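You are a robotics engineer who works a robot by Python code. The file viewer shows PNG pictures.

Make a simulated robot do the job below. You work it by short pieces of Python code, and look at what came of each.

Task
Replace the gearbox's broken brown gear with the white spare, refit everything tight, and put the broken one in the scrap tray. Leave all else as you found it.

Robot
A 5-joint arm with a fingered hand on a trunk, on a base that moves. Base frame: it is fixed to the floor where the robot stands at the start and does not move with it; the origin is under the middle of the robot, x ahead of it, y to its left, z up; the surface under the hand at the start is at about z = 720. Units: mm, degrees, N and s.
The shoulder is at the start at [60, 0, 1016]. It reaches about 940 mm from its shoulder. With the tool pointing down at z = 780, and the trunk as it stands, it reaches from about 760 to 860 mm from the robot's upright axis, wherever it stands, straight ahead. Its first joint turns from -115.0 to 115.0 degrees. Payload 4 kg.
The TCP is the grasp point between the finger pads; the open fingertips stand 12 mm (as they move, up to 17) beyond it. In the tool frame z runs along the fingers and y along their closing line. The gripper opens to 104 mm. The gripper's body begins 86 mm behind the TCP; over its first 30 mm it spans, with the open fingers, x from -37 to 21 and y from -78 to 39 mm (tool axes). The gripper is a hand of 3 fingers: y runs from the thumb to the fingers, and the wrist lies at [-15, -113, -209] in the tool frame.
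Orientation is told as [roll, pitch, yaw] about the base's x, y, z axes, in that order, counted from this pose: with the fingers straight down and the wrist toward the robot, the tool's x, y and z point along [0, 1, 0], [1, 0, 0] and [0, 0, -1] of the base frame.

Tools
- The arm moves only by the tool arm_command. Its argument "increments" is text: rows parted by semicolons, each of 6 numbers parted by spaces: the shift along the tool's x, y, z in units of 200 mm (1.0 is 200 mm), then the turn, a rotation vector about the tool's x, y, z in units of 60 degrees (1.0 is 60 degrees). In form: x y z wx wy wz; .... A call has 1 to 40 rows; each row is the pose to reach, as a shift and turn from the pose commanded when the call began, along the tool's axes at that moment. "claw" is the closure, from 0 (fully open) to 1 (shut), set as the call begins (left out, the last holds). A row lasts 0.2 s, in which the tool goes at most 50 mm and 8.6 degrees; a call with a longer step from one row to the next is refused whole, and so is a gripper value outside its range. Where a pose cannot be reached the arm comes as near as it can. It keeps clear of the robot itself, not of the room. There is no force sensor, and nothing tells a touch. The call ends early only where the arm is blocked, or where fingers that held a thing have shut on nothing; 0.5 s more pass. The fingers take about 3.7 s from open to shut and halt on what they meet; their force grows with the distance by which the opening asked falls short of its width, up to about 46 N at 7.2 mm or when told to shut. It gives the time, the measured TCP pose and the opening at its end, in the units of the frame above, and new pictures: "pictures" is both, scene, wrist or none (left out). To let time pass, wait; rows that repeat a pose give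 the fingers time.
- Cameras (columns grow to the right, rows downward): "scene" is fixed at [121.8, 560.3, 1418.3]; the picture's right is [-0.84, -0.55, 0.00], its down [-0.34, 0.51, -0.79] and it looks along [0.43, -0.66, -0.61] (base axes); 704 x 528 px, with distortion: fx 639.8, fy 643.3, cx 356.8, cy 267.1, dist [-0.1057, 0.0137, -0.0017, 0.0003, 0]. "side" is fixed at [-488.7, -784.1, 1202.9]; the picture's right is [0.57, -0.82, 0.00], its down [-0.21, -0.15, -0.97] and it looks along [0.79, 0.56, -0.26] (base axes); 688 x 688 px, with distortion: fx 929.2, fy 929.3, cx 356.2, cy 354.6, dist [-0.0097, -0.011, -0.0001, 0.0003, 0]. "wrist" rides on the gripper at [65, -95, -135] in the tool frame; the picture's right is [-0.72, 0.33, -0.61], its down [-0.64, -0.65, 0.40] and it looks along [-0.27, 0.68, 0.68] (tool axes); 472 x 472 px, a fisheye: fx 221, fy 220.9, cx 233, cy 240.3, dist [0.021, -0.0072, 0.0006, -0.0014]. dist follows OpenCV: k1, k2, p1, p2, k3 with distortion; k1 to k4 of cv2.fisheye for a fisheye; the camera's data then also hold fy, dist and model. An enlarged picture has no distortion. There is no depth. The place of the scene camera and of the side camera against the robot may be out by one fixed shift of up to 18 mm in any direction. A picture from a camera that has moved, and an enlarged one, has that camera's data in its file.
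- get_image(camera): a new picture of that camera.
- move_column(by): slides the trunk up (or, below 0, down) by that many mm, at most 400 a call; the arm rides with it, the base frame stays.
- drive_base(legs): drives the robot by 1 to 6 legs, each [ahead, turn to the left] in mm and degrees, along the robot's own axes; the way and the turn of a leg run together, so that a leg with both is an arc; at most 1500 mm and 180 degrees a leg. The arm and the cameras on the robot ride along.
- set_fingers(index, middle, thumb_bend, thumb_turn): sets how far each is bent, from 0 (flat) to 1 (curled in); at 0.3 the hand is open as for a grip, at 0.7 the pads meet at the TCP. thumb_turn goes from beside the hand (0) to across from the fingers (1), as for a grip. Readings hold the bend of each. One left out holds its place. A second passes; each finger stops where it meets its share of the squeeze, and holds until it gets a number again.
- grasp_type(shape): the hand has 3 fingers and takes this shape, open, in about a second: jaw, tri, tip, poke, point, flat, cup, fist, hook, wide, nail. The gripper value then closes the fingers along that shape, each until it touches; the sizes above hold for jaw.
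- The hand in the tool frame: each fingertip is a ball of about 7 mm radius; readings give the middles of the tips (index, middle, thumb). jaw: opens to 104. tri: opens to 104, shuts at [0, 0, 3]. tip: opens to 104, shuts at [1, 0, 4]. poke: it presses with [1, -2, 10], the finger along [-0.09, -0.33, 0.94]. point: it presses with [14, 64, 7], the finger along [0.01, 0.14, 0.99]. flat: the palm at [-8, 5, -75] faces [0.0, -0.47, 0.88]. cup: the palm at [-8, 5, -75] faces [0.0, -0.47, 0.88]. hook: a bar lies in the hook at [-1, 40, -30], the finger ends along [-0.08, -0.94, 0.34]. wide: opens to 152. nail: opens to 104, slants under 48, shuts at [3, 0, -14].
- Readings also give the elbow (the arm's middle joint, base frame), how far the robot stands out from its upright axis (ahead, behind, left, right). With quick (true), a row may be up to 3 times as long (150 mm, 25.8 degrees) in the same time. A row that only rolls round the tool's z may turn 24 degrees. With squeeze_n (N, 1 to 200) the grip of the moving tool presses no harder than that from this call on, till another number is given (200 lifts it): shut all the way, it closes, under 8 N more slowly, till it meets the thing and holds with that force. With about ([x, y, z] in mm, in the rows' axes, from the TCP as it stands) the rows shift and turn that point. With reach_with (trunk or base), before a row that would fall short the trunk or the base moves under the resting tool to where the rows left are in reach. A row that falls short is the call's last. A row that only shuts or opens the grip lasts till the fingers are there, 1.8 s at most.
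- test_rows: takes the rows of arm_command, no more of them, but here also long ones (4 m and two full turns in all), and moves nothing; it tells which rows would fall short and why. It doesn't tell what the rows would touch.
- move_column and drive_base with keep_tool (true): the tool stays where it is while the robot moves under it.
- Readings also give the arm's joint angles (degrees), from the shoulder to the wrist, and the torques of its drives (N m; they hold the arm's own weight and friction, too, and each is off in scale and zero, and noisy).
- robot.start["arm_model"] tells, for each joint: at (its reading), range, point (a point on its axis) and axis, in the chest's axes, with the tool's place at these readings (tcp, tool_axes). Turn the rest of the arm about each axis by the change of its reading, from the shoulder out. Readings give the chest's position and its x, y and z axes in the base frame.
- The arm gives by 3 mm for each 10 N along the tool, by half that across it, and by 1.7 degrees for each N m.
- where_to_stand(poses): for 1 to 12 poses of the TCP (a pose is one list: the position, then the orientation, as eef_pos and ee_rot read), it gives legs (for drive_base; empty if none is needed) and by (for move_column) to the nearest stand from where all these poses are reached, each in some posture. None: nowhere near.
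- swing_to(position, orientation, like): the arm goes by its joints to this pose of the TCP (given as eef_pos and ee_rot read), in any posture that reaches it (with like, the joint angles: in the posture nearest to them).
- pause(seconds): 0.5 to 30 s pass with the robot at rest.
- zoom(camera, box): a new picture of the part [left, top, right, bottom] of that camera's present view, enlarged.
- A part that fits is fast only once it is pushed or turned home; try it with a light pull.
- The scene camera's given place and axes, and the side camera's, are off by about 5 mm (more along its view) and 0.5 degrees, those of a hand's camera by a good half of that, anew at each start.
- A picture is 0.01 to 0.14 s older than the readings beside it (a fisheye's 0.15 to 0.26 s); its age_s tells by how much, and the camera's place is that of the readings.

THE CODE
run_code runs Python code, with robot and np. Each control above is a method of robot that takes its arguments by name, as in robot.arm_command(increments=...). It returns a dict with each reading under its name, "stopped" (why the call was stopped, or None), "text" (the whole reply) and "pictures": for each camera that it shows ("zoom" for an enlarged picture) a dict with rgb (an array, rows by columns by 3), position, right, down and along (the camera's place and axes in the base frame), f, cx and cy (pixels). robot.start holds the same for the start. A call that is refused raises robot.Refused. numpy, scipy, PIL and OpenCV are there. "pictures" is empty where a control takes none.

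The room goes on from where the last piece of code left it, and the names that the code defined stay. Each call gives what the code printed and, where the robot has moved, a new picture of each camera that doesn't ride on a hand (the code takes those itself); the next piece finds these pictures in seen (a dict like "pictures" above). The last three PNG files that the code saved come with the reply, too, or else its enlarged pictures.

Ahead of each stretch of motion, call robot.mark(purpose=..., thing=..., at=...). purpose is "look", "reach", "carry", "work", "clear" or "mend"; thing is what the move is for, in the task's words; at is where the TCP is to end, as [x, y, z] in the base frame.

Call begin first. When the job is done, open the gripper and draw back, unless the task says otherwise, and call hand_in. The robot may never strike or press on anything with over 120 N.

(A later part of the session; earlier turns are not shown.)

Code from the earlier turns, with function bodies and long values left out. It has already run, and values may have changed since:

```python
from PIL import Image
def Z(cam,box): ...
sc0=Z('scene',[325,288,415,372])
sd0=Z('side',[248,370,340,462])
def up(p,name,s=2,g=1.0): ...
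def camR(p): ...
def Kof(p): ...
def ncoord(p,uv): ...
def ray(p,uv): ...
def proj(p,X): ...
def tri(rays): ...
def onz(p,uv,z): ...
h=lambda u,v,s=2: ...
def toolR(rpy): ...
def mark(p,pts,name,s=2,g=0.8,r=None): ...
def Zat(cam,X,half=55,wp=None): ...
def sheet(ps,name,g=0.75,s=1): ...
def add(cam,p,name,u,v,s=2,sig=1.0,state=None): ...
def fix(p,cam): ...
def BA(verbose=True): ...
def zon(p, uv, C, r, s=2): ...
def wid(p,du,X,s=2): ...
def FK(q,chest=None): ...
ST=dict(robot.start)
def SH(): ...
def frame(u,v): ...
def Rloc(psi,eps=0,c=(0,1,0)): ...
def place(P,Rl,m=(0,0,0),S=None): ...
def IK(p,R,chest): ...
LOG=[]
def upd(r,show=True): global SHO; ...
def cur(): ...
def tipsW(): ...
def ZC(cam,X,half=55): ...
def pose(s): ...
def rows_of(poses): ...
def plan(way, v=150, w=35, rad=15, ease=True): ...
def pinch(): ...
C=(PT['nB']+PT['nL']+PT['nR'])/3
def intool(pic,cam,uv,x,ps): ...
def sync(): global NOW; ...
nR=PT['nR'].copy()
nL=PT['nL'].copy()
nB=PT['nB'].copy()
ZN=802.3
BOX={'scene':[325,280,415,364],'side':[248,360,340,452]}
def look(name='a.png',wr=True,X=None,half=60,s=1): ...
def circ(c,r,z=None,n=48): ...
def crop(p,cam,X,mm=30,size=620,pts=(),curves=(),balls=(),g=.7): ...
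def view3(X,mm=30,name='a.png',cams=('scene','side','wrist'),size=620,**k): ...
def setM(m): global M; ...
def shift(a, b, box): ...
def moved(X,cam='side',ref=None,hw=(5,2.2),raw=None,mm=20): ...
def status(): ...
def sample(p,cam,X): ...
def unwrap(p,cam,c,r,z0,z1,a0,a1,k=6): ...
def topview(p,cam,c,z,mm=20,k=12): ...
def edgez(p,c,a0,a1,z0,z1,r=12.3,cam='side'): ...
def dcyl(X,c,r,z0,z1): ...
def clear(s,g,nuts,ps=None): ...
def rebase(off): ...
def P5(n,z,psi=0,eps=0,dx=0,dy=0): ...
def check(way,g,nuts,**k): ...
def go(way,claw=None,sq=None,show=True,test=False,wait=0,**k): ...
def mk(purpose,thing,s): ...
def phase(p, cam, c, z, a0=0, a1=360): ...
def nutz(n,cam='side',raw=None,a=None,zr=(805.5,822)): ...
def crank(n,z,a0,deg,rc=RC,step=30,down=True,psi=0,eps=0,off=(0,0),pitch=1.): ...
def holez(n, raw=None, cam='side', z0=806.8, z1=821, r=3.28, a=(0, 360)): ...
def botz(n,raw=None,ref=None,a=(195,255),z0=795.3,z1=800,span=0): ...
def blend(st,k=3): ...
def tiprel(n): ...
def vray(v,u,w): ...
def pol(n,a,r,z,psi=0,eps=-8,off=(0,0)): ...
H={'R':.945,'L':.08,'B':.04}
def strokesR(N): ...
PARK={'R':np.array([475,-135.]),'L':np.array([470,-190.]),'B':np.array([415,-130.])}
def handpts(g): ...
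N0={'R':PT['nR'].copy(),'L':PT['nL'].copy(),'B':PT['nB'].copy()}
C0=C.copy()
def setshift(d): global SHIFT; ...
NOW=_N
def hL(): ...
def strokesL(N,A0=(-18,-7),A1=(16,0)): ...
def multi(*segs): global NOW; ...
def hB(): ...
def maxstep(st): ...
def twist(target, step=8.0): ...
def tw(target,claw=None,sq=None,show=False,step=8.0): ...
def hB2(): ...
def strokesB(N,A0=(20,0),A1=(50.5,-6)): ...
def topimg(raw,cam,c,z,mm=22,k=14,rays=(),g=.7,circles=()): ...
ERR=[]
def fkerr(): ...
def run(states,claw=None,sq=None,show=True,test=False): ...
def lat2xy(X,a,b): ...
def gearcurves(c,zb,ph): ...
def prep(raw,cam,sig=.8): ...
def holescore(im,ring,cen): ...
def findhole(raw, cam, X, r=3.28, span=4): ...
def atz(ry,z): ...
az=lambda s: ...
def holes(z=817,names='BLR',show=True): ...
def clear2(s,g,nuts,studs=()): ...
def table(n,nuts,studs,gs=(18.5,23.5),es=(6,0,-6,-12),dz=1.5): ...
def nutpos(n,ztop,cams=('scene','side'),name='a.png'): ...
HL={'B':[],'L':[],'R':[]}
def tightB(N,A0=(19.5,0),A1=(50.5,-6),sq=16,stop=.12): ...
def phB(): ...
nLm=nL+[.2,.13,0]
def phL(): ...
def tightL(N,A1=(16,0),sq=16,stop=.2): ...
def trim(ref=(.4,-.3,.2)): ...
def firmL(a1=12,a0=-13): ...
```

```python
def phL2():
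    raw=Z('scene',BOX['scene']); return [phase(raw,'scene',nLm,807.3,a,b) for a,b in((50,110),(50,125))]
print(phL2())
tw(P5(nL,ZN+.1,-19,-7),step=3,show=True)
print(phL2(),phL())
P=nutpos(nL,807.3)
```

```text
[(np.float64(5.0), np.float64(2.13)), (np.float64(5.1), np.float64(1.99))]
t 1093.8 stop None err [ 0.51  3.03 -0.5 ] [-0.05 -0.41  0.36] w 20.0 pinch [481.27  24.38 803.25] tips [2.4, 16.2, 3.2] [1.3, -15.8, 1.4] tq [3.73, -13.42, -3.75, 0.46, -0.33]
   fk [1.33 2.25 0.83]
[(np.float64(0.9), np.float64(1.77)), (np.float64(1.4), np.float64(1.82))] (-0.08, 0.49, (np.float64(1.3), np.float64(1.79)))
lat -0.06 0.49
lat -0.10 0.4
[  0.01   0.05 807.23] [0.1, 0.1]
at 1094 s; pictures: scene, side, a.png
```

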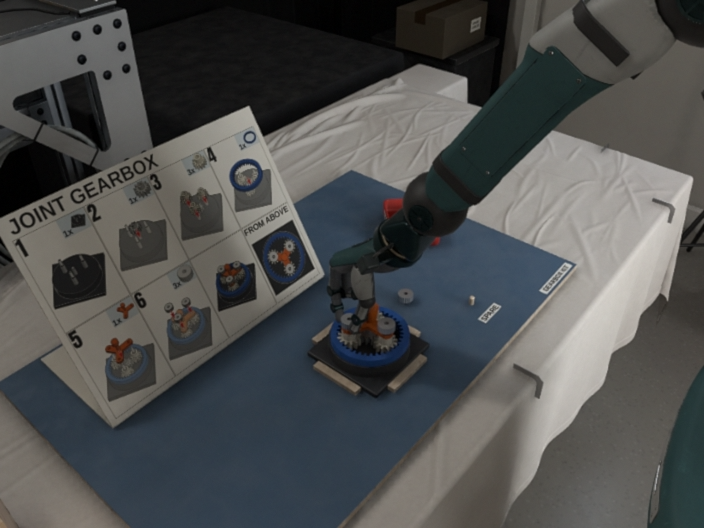

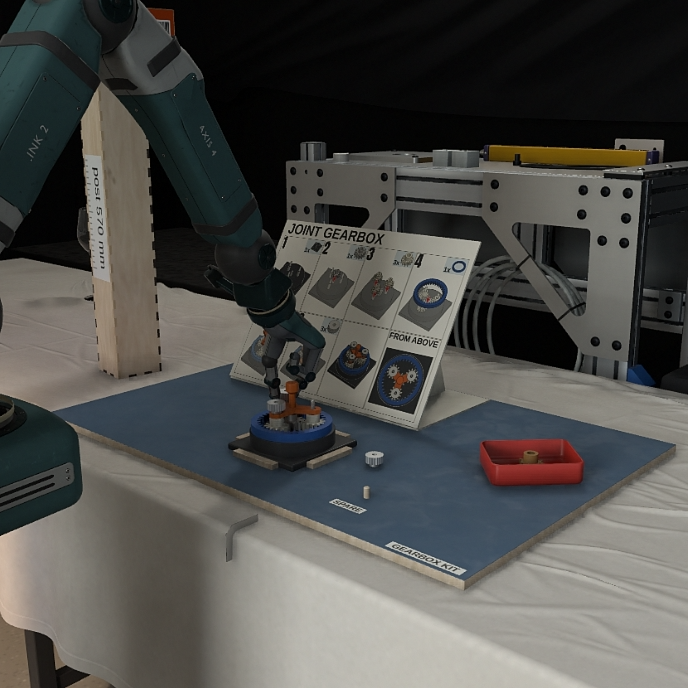

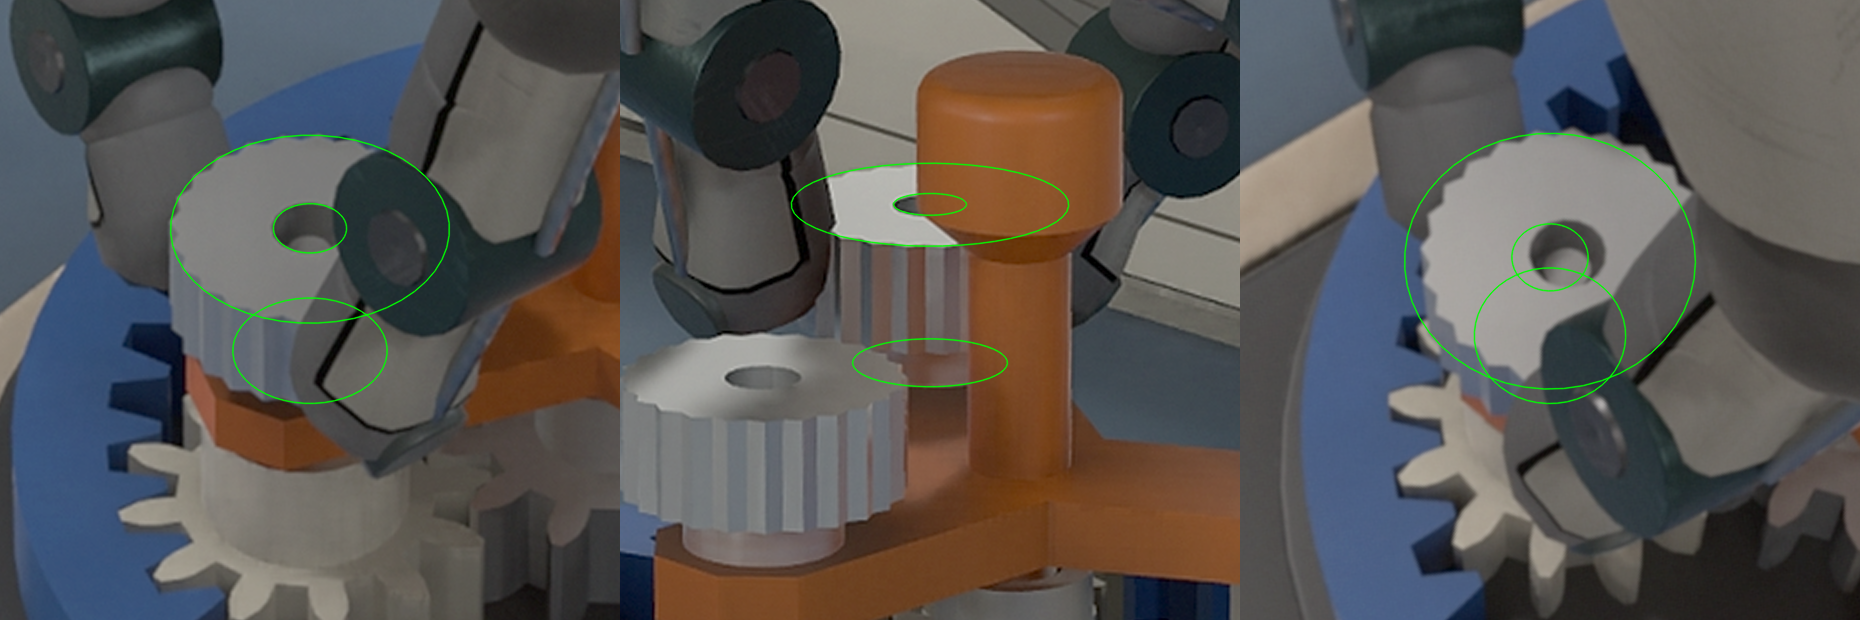

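```python
def rep(tag):
    tq=ST['joint torques']; print(tag,phL(),phL2()[0],'tq %.1f %.1f %.2f'%(tq[0],tq[1],tq[6]),'err',ERR[-1][0],ST['fingertips'][0],ST['fingertips'][2])
tw(P5(nL,ZN+.2,10,-1,dy=-.7),claw=.73); rep('open')
run(np.array([NOW]),claw=1,sq=25); rep('closed')
ims=[]
for a in(3,-4,-11):
    tw(P5(nL,ZN+.1,a,-1+(a-10)*.17,dy=-.7),step=5); rep(str(a))
    if abs(ST['joint torques'][0])>4: break
P=nutpos(nL,807.3)
```

```text
open (-0.06, 0.47, (np.float64(1.0), np.float64(2.06))) (np.float64(0.6), np.float64(1.87)) tq -0.1 -13.6 -0.12 err [-1.16 -0.57  0.48] [0.7, 20.6, 4.2] [1.1, -21.7, 2.9]
t 1097.4 stop None err [-1.16  0.43 -0.22] [-0.14 -0.03  0.08] w 19.1 pinch [479.76  20.9  801.98] tips [1.5, 17.4, 4.1] [0.5, -15.3, 3.1] tq [0.93, -14.32, -6.66, -1.0, -0.2]
   fk [-0.99  0.2   0.89]
closed (-0.07, 0.5, (np.float64(0.6), np.float64(2.09))) (np.float64(0.2), np.float64(1.95)) tq 0.9 -14.3 -0.20 err [-1.16  0.43 -0.22] [1.5, 17.4, 4.1] [0.5, -15.3, 3.1]
3 (-0.04, 0.51, (np.float64(0.4), np.float64(1.86))) (np.float64(15.0), np.float64(1.79)) tq -0.5 -14.1 -0.13 err [-2.16 -0.04 -0.21] [2.8, 16.8, 3.2] [0.0, -16.3, 3.0]
-4 (-0.04, 0.61, (np.float64(14.7), np.float64(2.0))) (np.float64(14.7), np.float64(1.81)) tq -1.6 -13.8 0.00 err [-2.47  0.09 -0.36] [2.8, 16.8, 3.2] [-1.5, -14.3, 3.0]
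-11 (-0.1, 0.61, (np.float64(3.5), np.float64(1.83))) (np.float64(3.4), np.float64(1.77)) tq 0.2 -12.8 -0.07 err [-2.   1.1 -0.4] [0.0, 17.0, 3.2] [1.5, -15.8, 3.3]
lat -0.08 0.63
lat -0.12 0.4
[  0.01   0.06 807.19] [0.12, 0.12]
at 1101 s; pictures: scene, side, a.png
```

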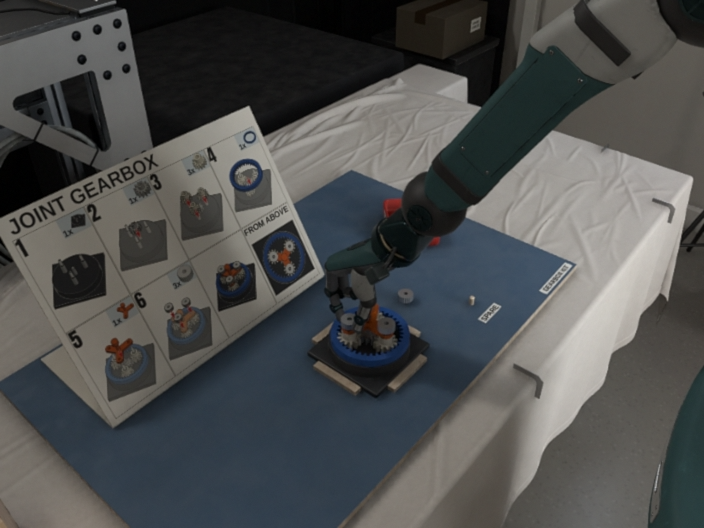

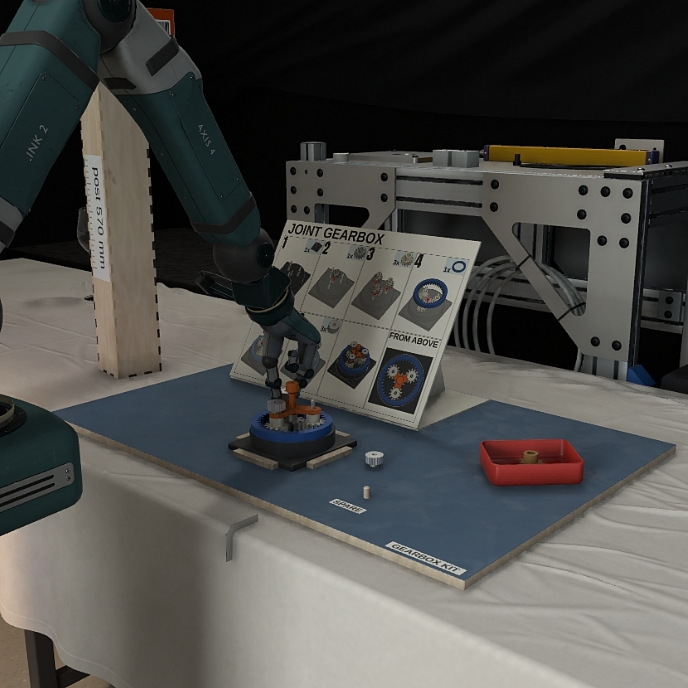

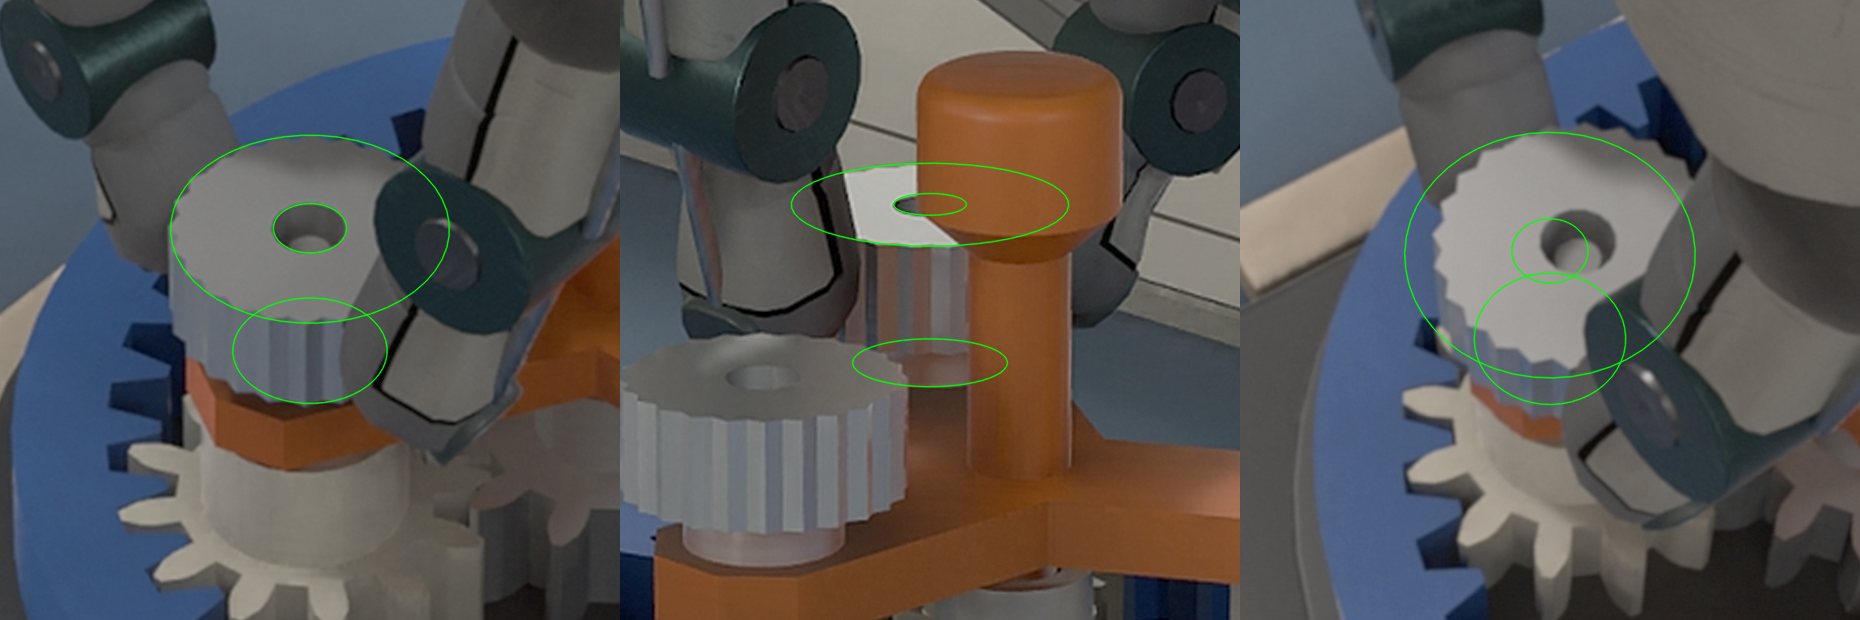

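```python
def triz(n,sc,sd):
    rr=[findhole(r,c,[n[0],n[1],807.3],3.28,1.5) for r,c in((sc,'scene'),(sd,'side'))]; P,e=tri([r[0] for r in rr]); return np.r_[P,e[0],rr[0][1],rr[1][1]]
np.set_printoptions(precision=3,suppress=True)
for k in 'BL': print('start',k,triz(N0[k],sc0,sd0))
res={'B':[],'L':[]}
for i in range(3):
    sc=Z('scene',BOX['scene']); sd=Z('side',BOX['side'])
    for k,n in(('B',nB),('L',nL)): res[k].append(triz(n,sc,sd)); print('now',k,res[k][-1])
np.set_printoptions(precision=2,suppress=True)
Image.fromarray(np.hstack([crop(sd0,'side',[*C0[:2],800],45,size=900)['rgb'],crop(sd,'side',[*C[:2],800],45,size=900)['rgb']])).save('a.png')
print(len(LOG), type(LOG[0]))
```

```text
start B [433.364  -0.52  807.302   0.06    0.61    0.84 ]
start L [481.078  20.395 807.263   0.07    0.63    0.29 ]
now B [432.331  -0.119 808.446   0.67    0.45    0.2  ]
now L [479.892  20.46  807.236   0.09    0.62    0.4  ]
now B [432.539  -0.384 808.321   0.81    0.45    0.2  ]
now L [479.893  20.453 807.204   0.11    0.62    0.39 ]
now B [432.454  -0.285 808.343   0.74    0.45    0.2  ]
now L [479.893  20.454 807.23    0.1     0.62    0.38 ]
403 <class 'dict'>
at 1101 s; pictures: a.png
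```

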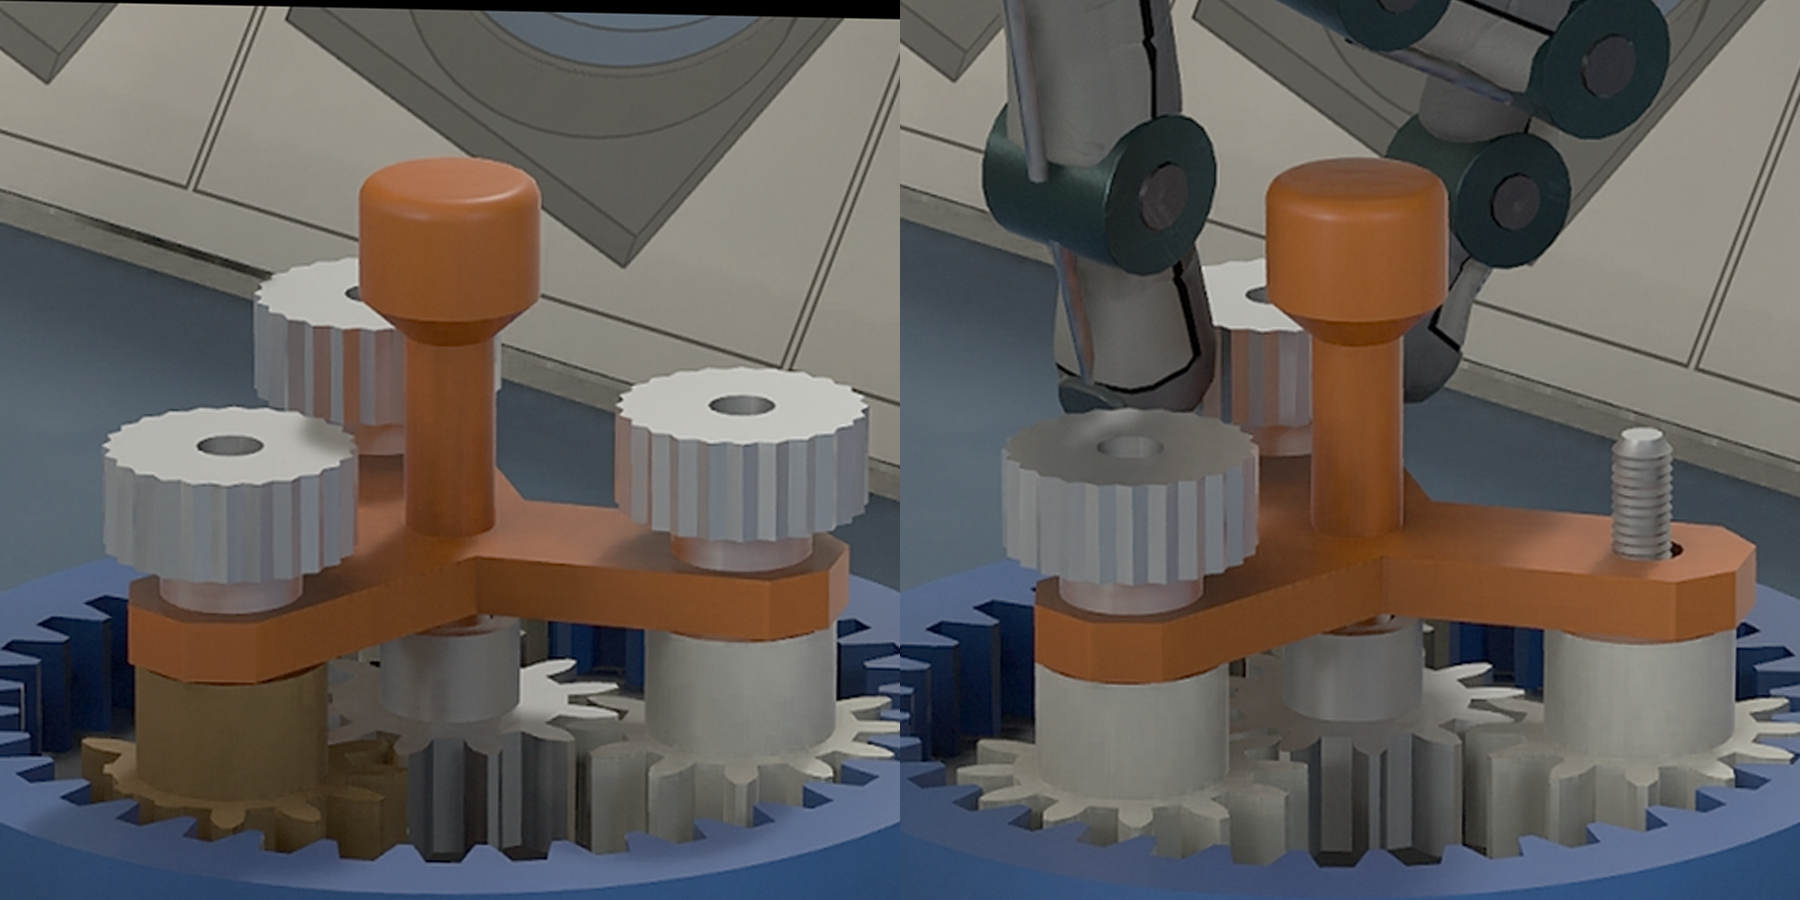

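```python
tw(P5(nL,ZN+.1,-18,-7,dy=-.7,dx=.6),step=5); rep('-18')
rebase([-1.0,0,0])
tw(P5(nL,ZN+.2,14,0,dy=-.3),claw=.73); rep('open')
for i,a in enumerate((3,-7,-17)):
    tw(P5(nL,ZN+.1,a,(a-14)*.21,dy=-.5),step=5,**(dict(claw=1,sq=30) if i==0 else {})); rep(str(a))
    if abs(ST['joint torques'][0])>5: break
P=nutpos(nL,807.3)
```

```text
-18 (-0.1, 0.65, (np.float64(13.2), np.float64(2.18))) (np.float64(13.1), np.float64(2.23)) tq 0.3 -13.8 -0.01 err [-2.33  1.09 -0.51] [0.0, 17.0, 3.2] [1.5, -15.8, 3.3]
open (0.01, 0.5, (np.float64(14.6), np.float64(1.84))) (np.float64(14.2), np.float64(1.65)) tq 0.3 -12.9 -0.16 err [ 0.46  0.44 -0.41] [-0.1, 20.8, 4.1] [0.1, -23.0, 2.5]
3 (-0.09, 0.42, (np.float64(13.9), np.float64(1.91))) (np.float64(13.8), np.float64(1.66)) tq 1.1 -14.6 -0.16 err [1.33 0.66 0.29] [1.0, 15.6, 4.0] [-2.4, -16.9, 2.3]
-7 (-0.1, 0.59, (np.float64(8.6), np.float64(2.23))) (np.float64(8.6), np.float64(2.06)) tq 1.4 -14.6 -0.06 err [1.72 0.82 0.46] [1.0, 15.6, 4.0] [-4.1, -16.7, 3.1]
-17 (-0.12, 0.61, (np.float64(11.5), np.float64(2.02))) (np.float64(11.5), np.float64(2.03)) tq 0.1 -13.6 0.07 err [1.47 0.95 0.28] [-1.0, 14.5, 3.2] [-2.7, -17.0, 3.2]
lat -0.06 0.63
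lat -0.05 0.41
[  0.03   0.02 807.15] [0.08, 0.08]
at 1109 s; pictures: scene, side, a.png
```

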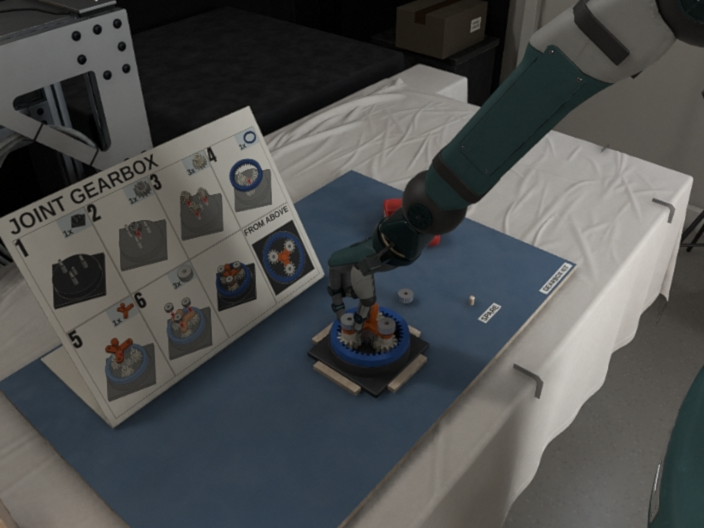

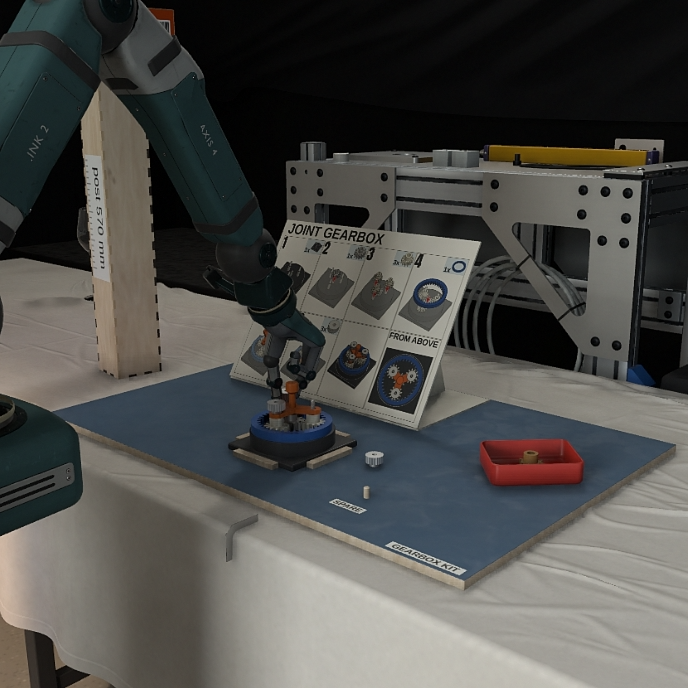

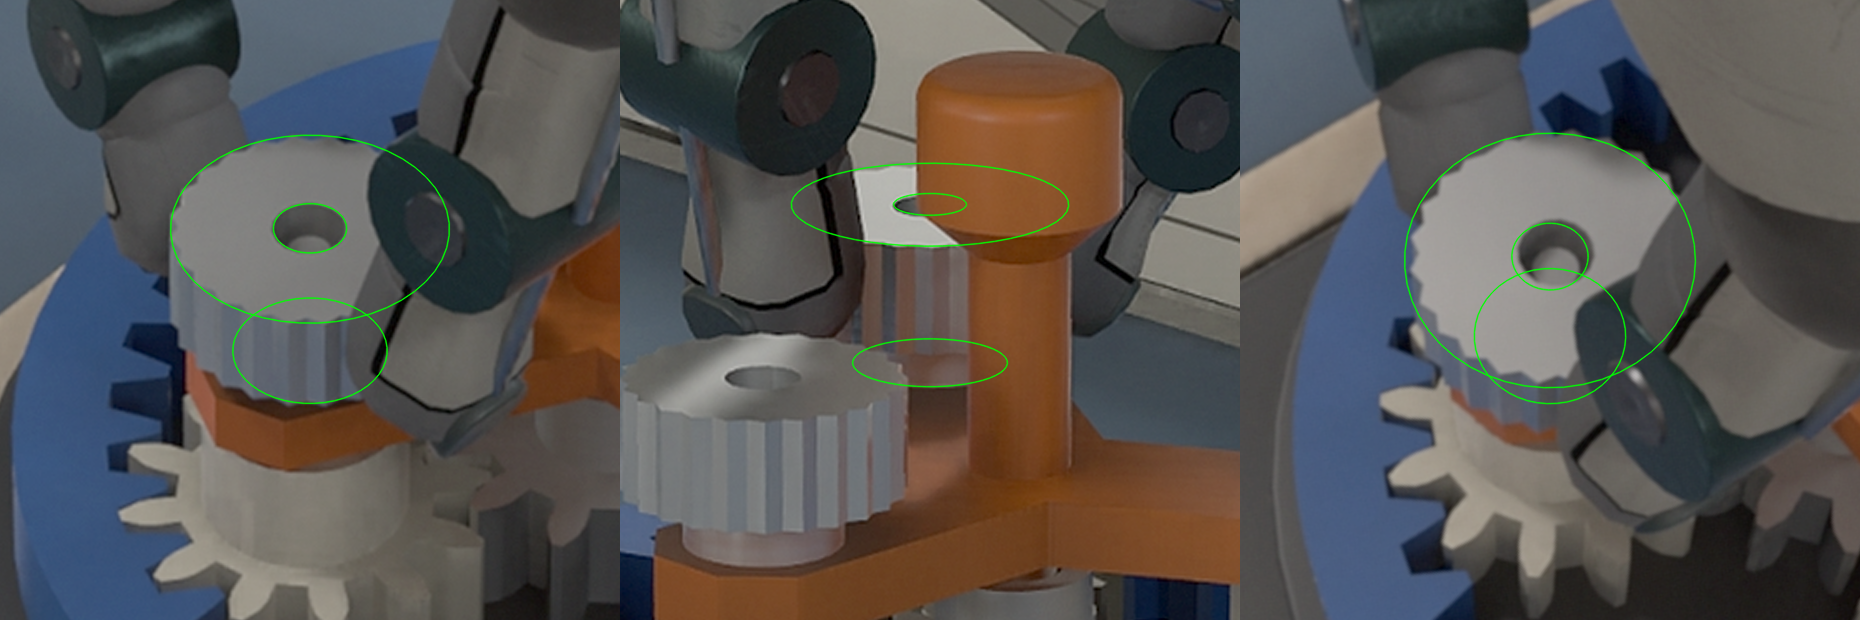

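```python
mk('clear','thumb nut',NOW); run(np.array([NOW]),claw=.73); rep('open'); rep('open')
P=nutpos(nL,807.3)
```

```text
t 1111.0 stop None err [0.87 2.15 0.78] [-0.07  0.22  0.2 ] w 29.7 pinch [479.79  22.27 802.4 ] tips [0.7, 20.5, 4.8] [-0.4, -22.5, 3.7] tq [0.04, -13.3, -6.1, -0.47, -0.14]
   fk [0.12 1.06 1.22]
open (0.0, 0.6, (np.float64(12.4), np.float64(2.02))) (np.float64(12.2), np.float64(1.9)) tq 0.0 -13.3 -0.14 err [0.87 2.15 0.78] [0.7, 20.5, 4.8] [-0.4, -22.5, 3.7]
open (0.0, 0.6, (np.float64(12.5), np.float64(2.07))) (np.float64(12.2), np.float64(1.84)) tq 0.0 -13.3 -0.14 err [0.87 2.15 0.78] [0.7, 20.5, 4.8] [-0.4, -22.5, 3.7]
lat -0.06 0.62
lat -0.06 0.4
[  0.02   0.03 807.29] [0.08, 0.08]
at 1111 s; pictures: scene, side, a.png
```

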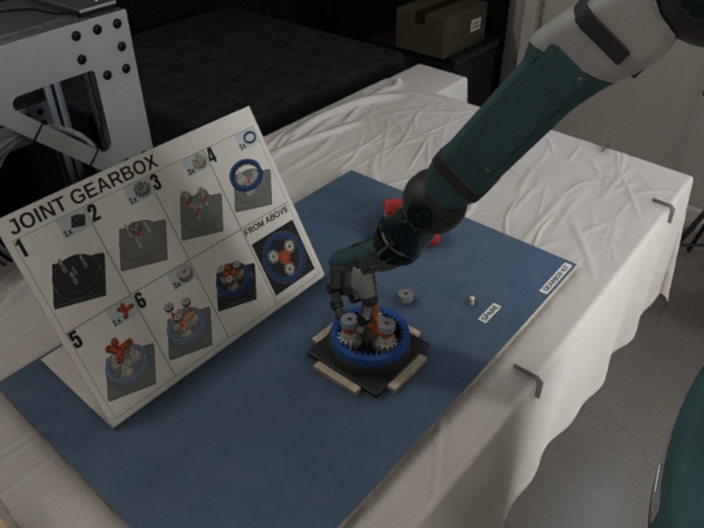

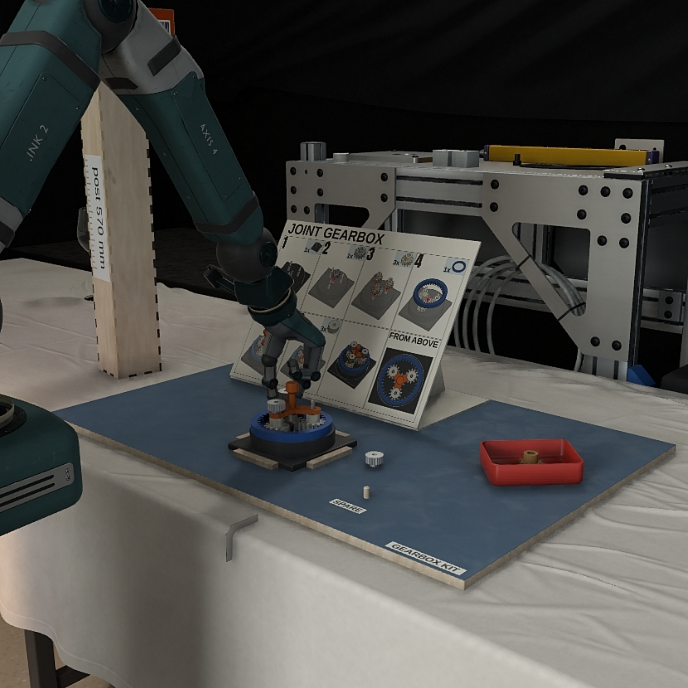

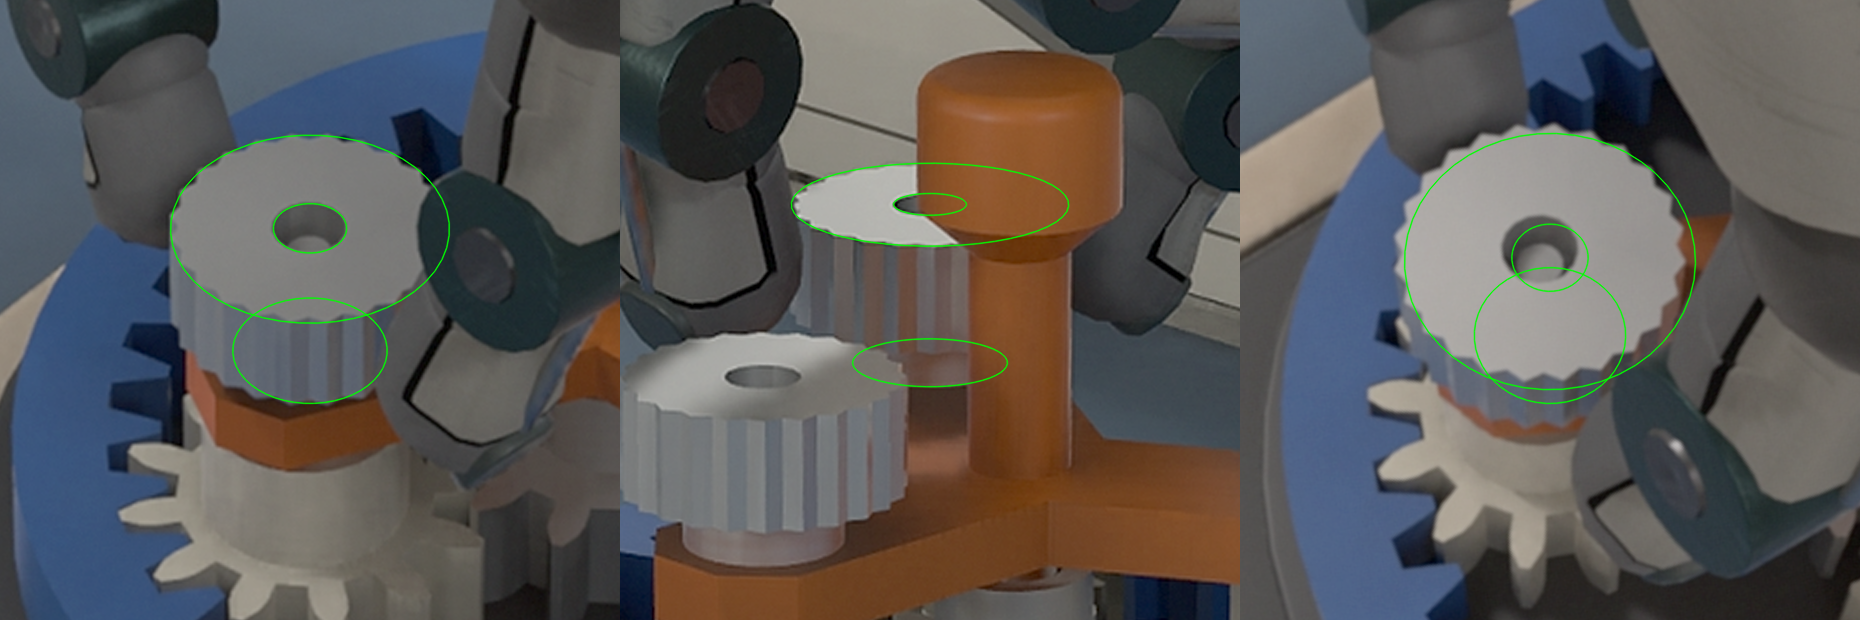

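```python
pr=PARK['R']; rebase([.5,.8,0])
print([clear2(P5(nR,z,28),18.5,(nB,nL)) for z in(850,840,830,820,815,810,805)])
way=[P5(nL,815,-8,-3,dy=1),P5(nL,853,0,0,dy=1),P5(pr,845,22,dy=25),P5(pr,785,28),P5(pr,752,28)]
print([clear(s,23,[nB]) for s in plan(way,v=125,w=36,rad=15)])
mk('reach','thumb nut',P5(pr,742,28))
go(way,v=125,w=36,rad=15)
X=np.array([pr[0],pr[1],748.]); t=tipsW()
vs=view3(X,36,'a.png',balls=[t[0],t[2]],curves=[circ(pr,12.5)])
np.set_printoptions(precision=3,suppress=True)
for i in range(2):
    sc=Z('scene',BOX['scene']); sd=Z('side',BOX['side'])
    for k,n in(('B',nB),('L',nL)): print('now',k,triz(n,sc,sd))
np.set_printoptions(precision=2,suppress=True)
print(phB(),phL())
```

```text
[(np.float64(27.4), 'knob'), (np.float64(21.8), 'knob'), (np.float64(18.6), 'knob'), (np.float64(15.1), 'knob'), (np.float64(15.0), 'knob'), (np.float64(13.2), 'arm'), (np.float64(8.9), 'arm')]
[(np.float64(5.0), 'knob'), (np.float64(7.1), 'knob'), (np.float64(10.4), 'knob'), (np.float64(11.5), 'knob'), (np.float64(11.7), 'knob'), (np.float64(12.1), 'knob'), (np.float64(17.2), 'knob'), (np.float64(17.2), 'knob'), (np.float64(15.7), 'knob'), (np.float64(19.7), 'knob'), (np.float64(31.2), 'knob'), (np.float64(46.3), 'knob'), (np.float64(61.7), 'arm'), (np.float64(69.9), 'arm'), (np.float64(76.5), 'arm'), (np.float64(71.2), 'ring'), (np.float64(65.4), 'ring'), (np.float64(56.4), 'mat'), (np.float64(42.5), 'mat'), (np.float64(29.8), 'mat'), (np.float64(19.8), 'mat'), (np.float64(12.9), 'mat')]
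t 1115.8 stop None err [-0.35  0.31 -0.58] [0.02 0.01 0.04] w 29.7 pinch [ 474.62 -134.86  750.75] tips [0.7, 20.5, 4.8] [-0.4, -22.5, 3.7] tq [-0.1, -14.69, -4.91, -0.67, -0.12]
   fk [ 0.55 -1.03  1.48]
now B [432.263  -0.56  807.259   0.06    0.55    0.92 ]
now L [479.887  20.443 807.338   0.09    0.61    0.4  ]
now B [432.265  -0.558 807.258   0.06    0.55    0.92 ]
now L [479.888  20.433 807.291   0.12    0.6     0.41 ]
(-0.0, (np.float64(11.7), np.float64(2.27))) (0.0, 0.59, (np.float64(12.5), np.float64(2.09)))
at 1116 s; pictures: scene, side, a.png
```

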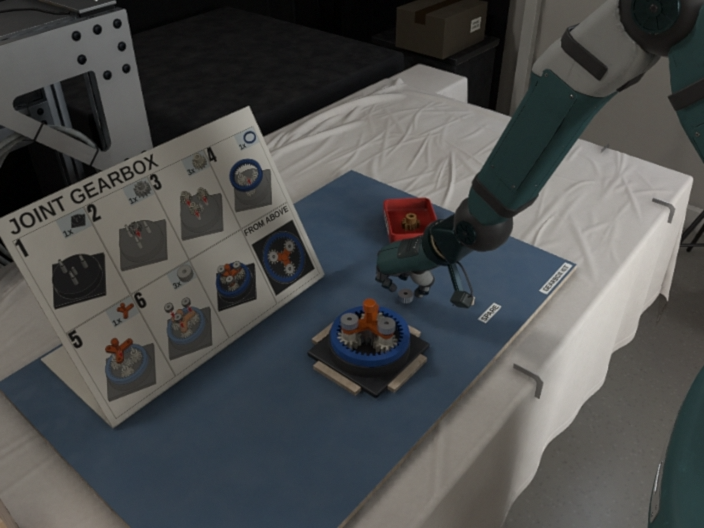

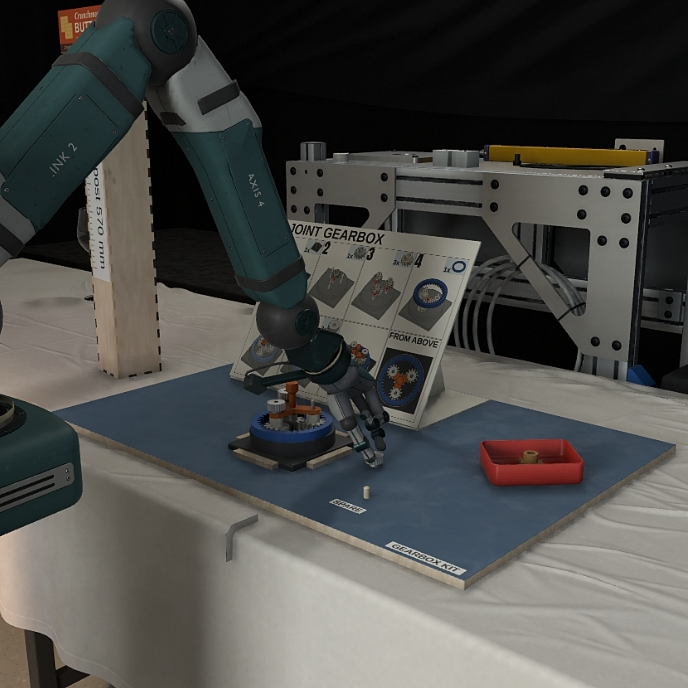

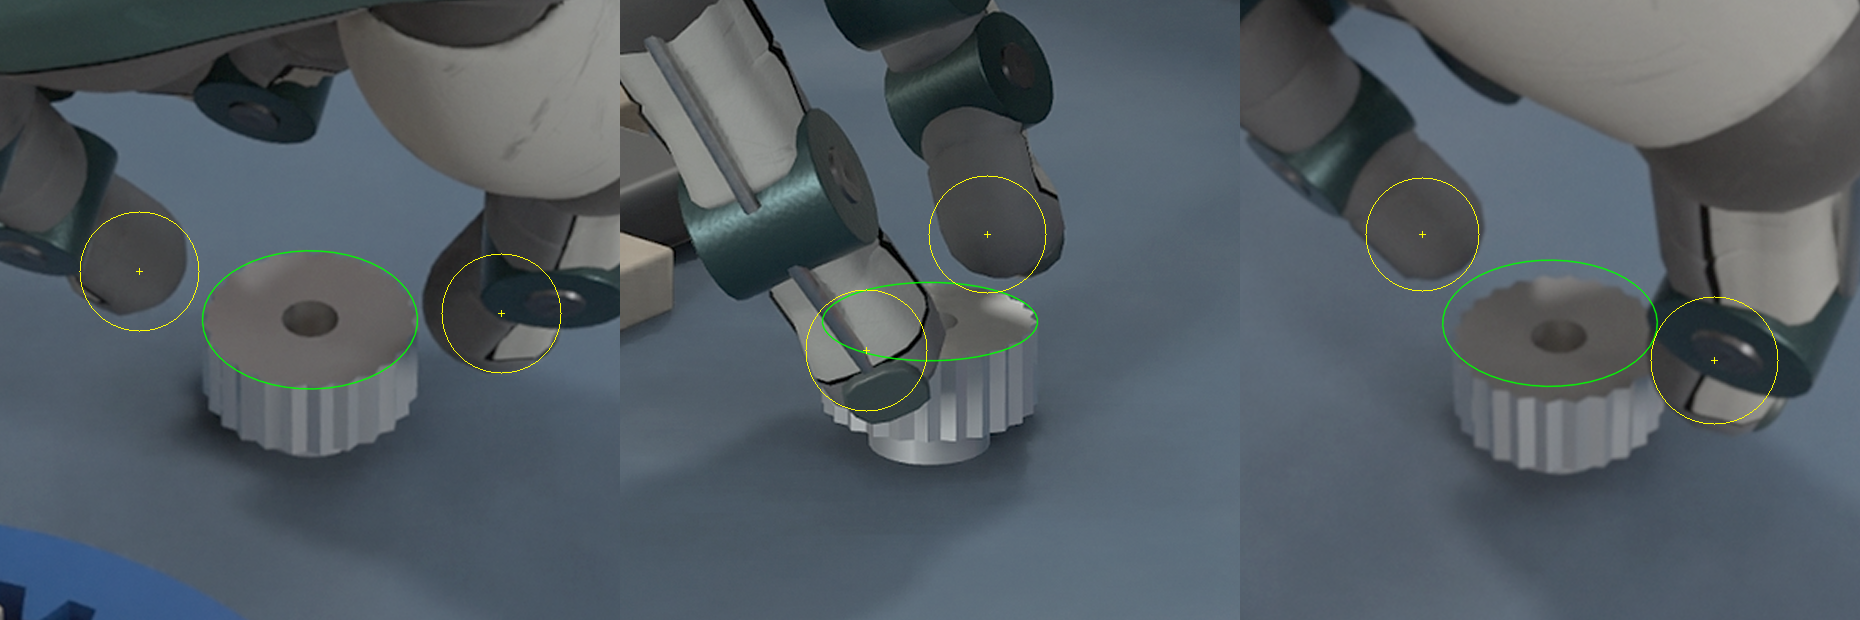

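```python
go([P5(pr,742.0,28,dx=.2)],v=30)
run(np.array([NOW]),claw=1,sq=10)
X=np.array([pr[0],pr[1],745.])
vs=view3(X,32,'b.png',curves=[circ(pr,12.5)])
t=ST['fingertips']; g=t[0][1]-t[2][1]; print(g)
if 31<g<38:
    way=[P5(pr,825,28,dy=6),P5(nR,845,28,dy=-4),P5(nR,829,28),P5(nR,818.5,28)]
    print([clear(s,18,[nB,nL])[0] for s in plan(way,v=100,rad=22)])
    mk('carry','thumb nut',P5(nR,805.5,28))
    go(way,v=100,rad=22)
    P=nutpos(nR,823.)
```

```text
t 1116.8 stop None err [-1.35 -0.49  0.02] [-0.17 -0.04  0.04] w 29.7 pinch [ 473.82 -135.68  741.35] tips [0.7, 20.5, 4.8] [-0.4, -22.5, 3.7] tq [0.09, -15.1, -4.77, -0.53, -0.16]
   fk [ 0.5  -1.11  2.2 ]
t 1118.1 stop None err [-1.35 -0.49  0.12] [-0.1   0.08  0.14] w 22.3 pinch [ 473.34 -135.    742.97] tips [0.9, 15.3, 2.5] [-0.4, -17.9, 2.6] tq [0.08, -14.82, -4.84, -0.61, -0.14]
   fk [ 0.14 -1.    1.89]
33.2
[np.float64(9.0), np.float64(18.7), np.float64(31.5), np.float64(46.5), np.float64(63.4), np.float64(69.8), np.float64(65.7), np.float64(55.5), np.float64(47.3), np.float64(36.8), np.float64(28.6), np.float64(20.4), np.float64(16.0), np.float64(14.8)]
t 1121.4 stop None err [-1.11 -0.89 -0.48] [-0.02  0.1  -0.01] w 21.1 pinch [472.52 -32.5  818.36] tips [0.6, 16.1, 4.2] [-0.1, -17.9, 2.0] tq [0.15, -12.4, -5.4, -0.68, -0.15]
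   fk [ 0.81 -0.53  0.98]
lat -0.49 0.66
lat 0.86 0.32
[  0.8   -0.09 822.21] [0.46, 0.46]
at 1121 s; pictures: scene, side, b.png, a.png
```

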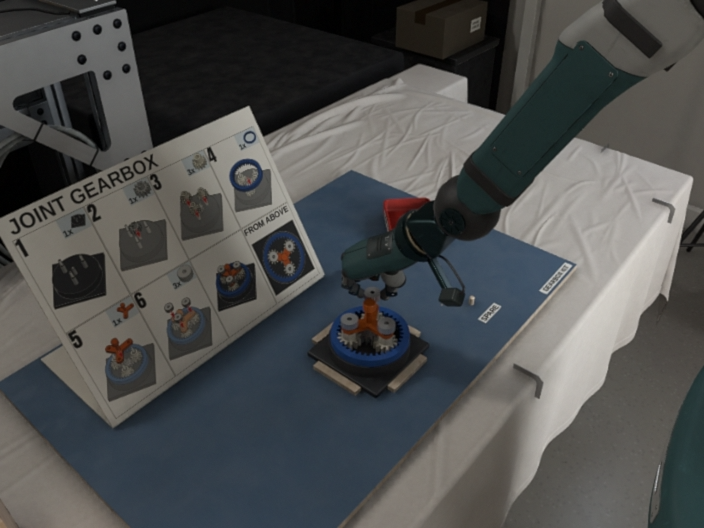

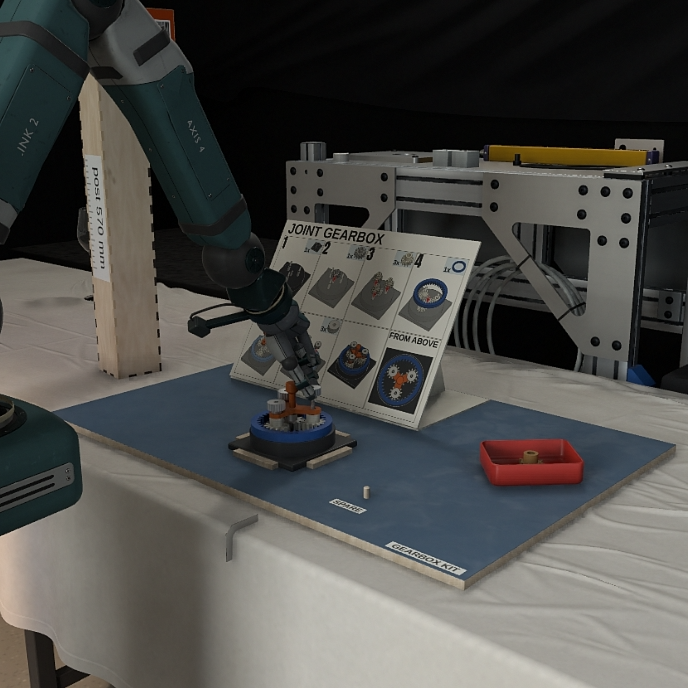

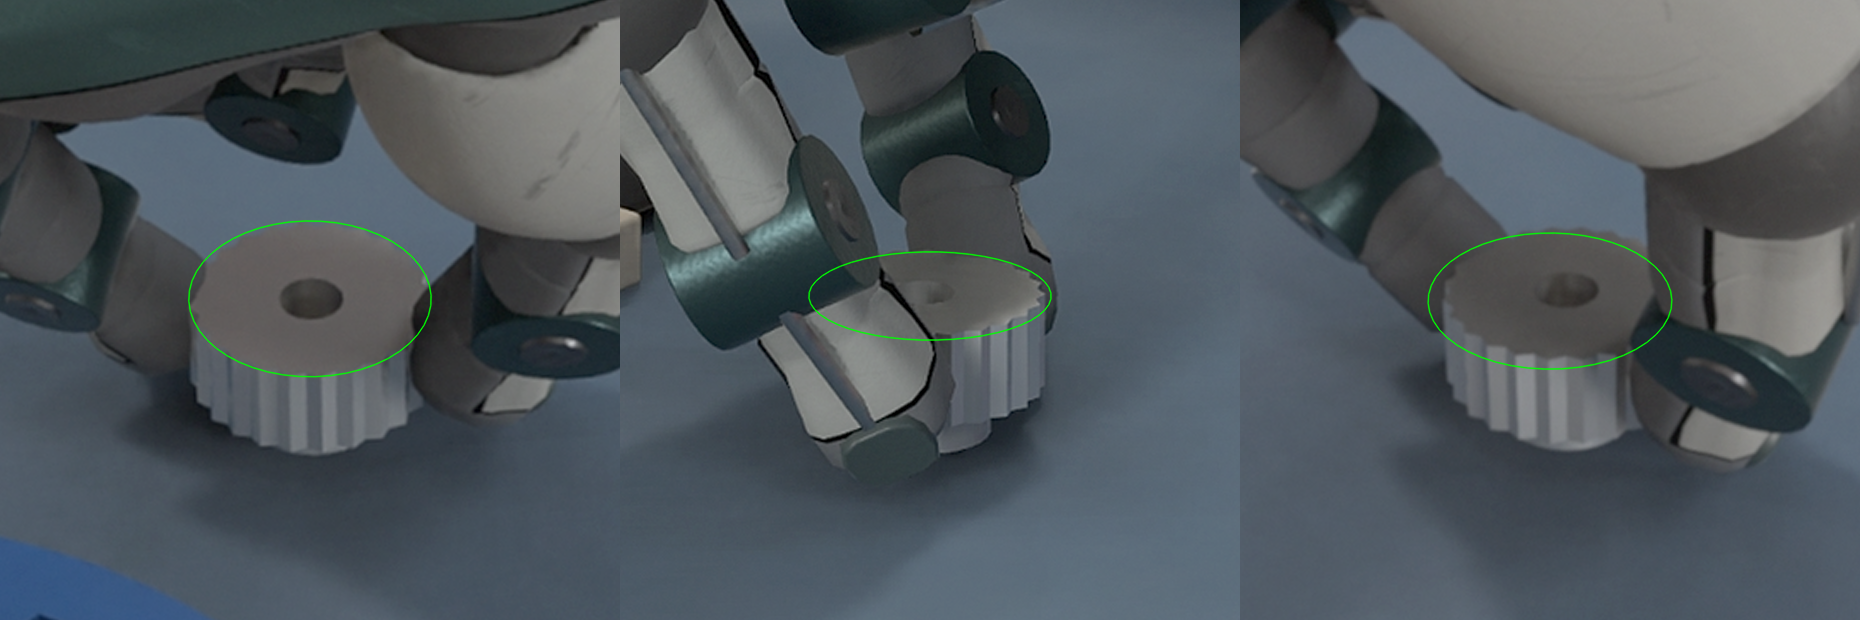

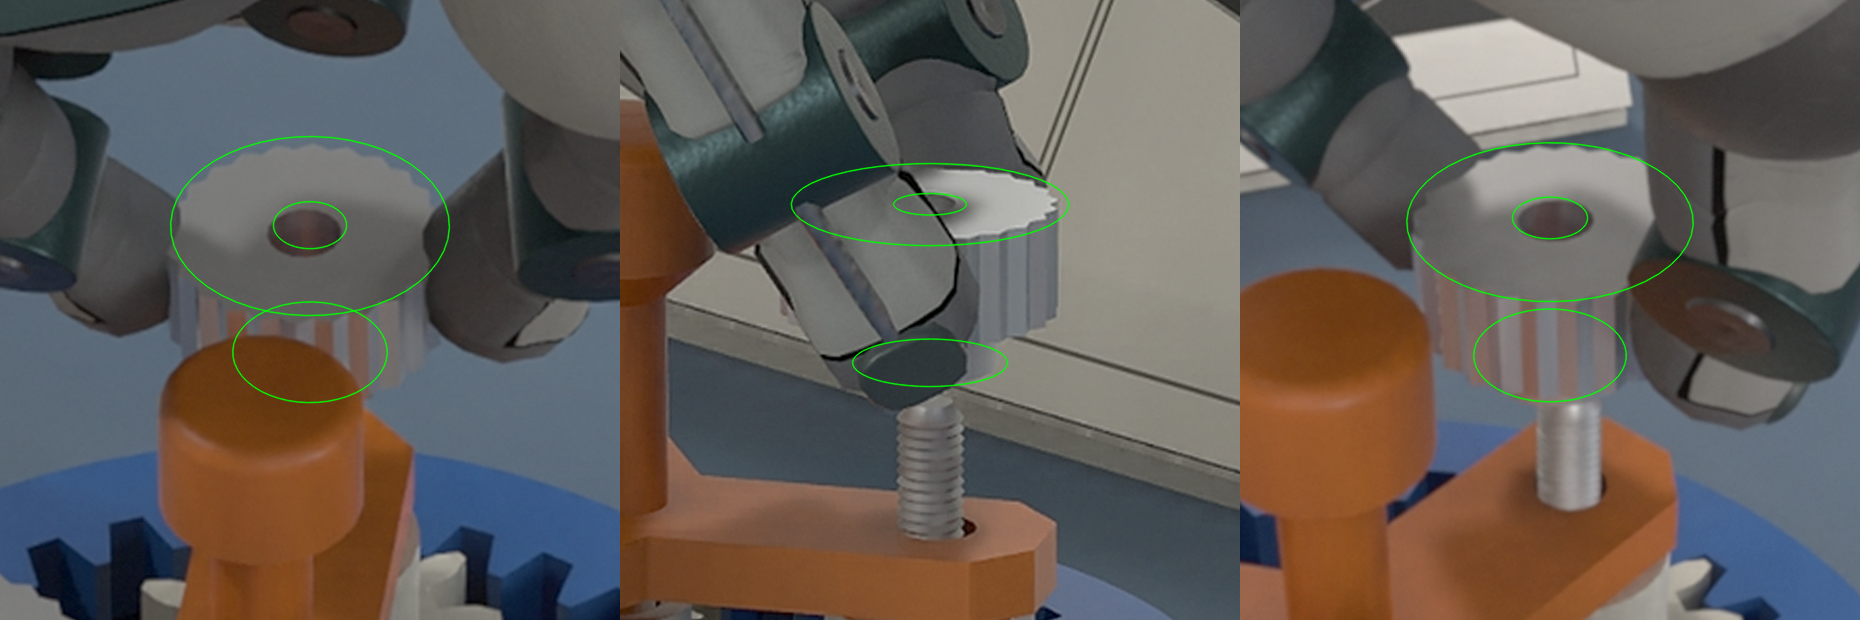

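```python
print(lat2xy(nR,-.49,-.95))
rebase([0,.55,0]); z=NOW[2]
run(np.array([P5(nR,z-.8),P5(nR,z-2.2),P5(nR,z-4),P5(nR,z-6),P5(nR,z-8)]))
P=nutpos(nR,815.)
```

```text
[-0.11  1.12]
Traceback (most recent call last):
  File "code133", line 3, in <module>
    run(np.array([P5(nR,z-.8),P5(nR,z-2.2),P5(nR,z-4),P5(nR,z-6),P5(nR,z-8)]))
    ~~~^^^^^^^^^^^^^^^^^^^^^^^^^^^^^^^^^^^^^^^^^^^^^^^^^^^^^^^^^^^^^^^^^^^^^^^
  File "code81", line 6, in run
    r=_run(states,claw,sq,show,test)
  File "code14", line 32, in run
    r=upd(robot.arm_command(increments=txt,**kw),False)
          ~~~~~~~~~~~~~~~~~^^^^^^^^^^^^^^^^^^^^^
Refused: row 1 steps farther than a row can; nothing moved
at 1121 s; pictures: scene, side
```

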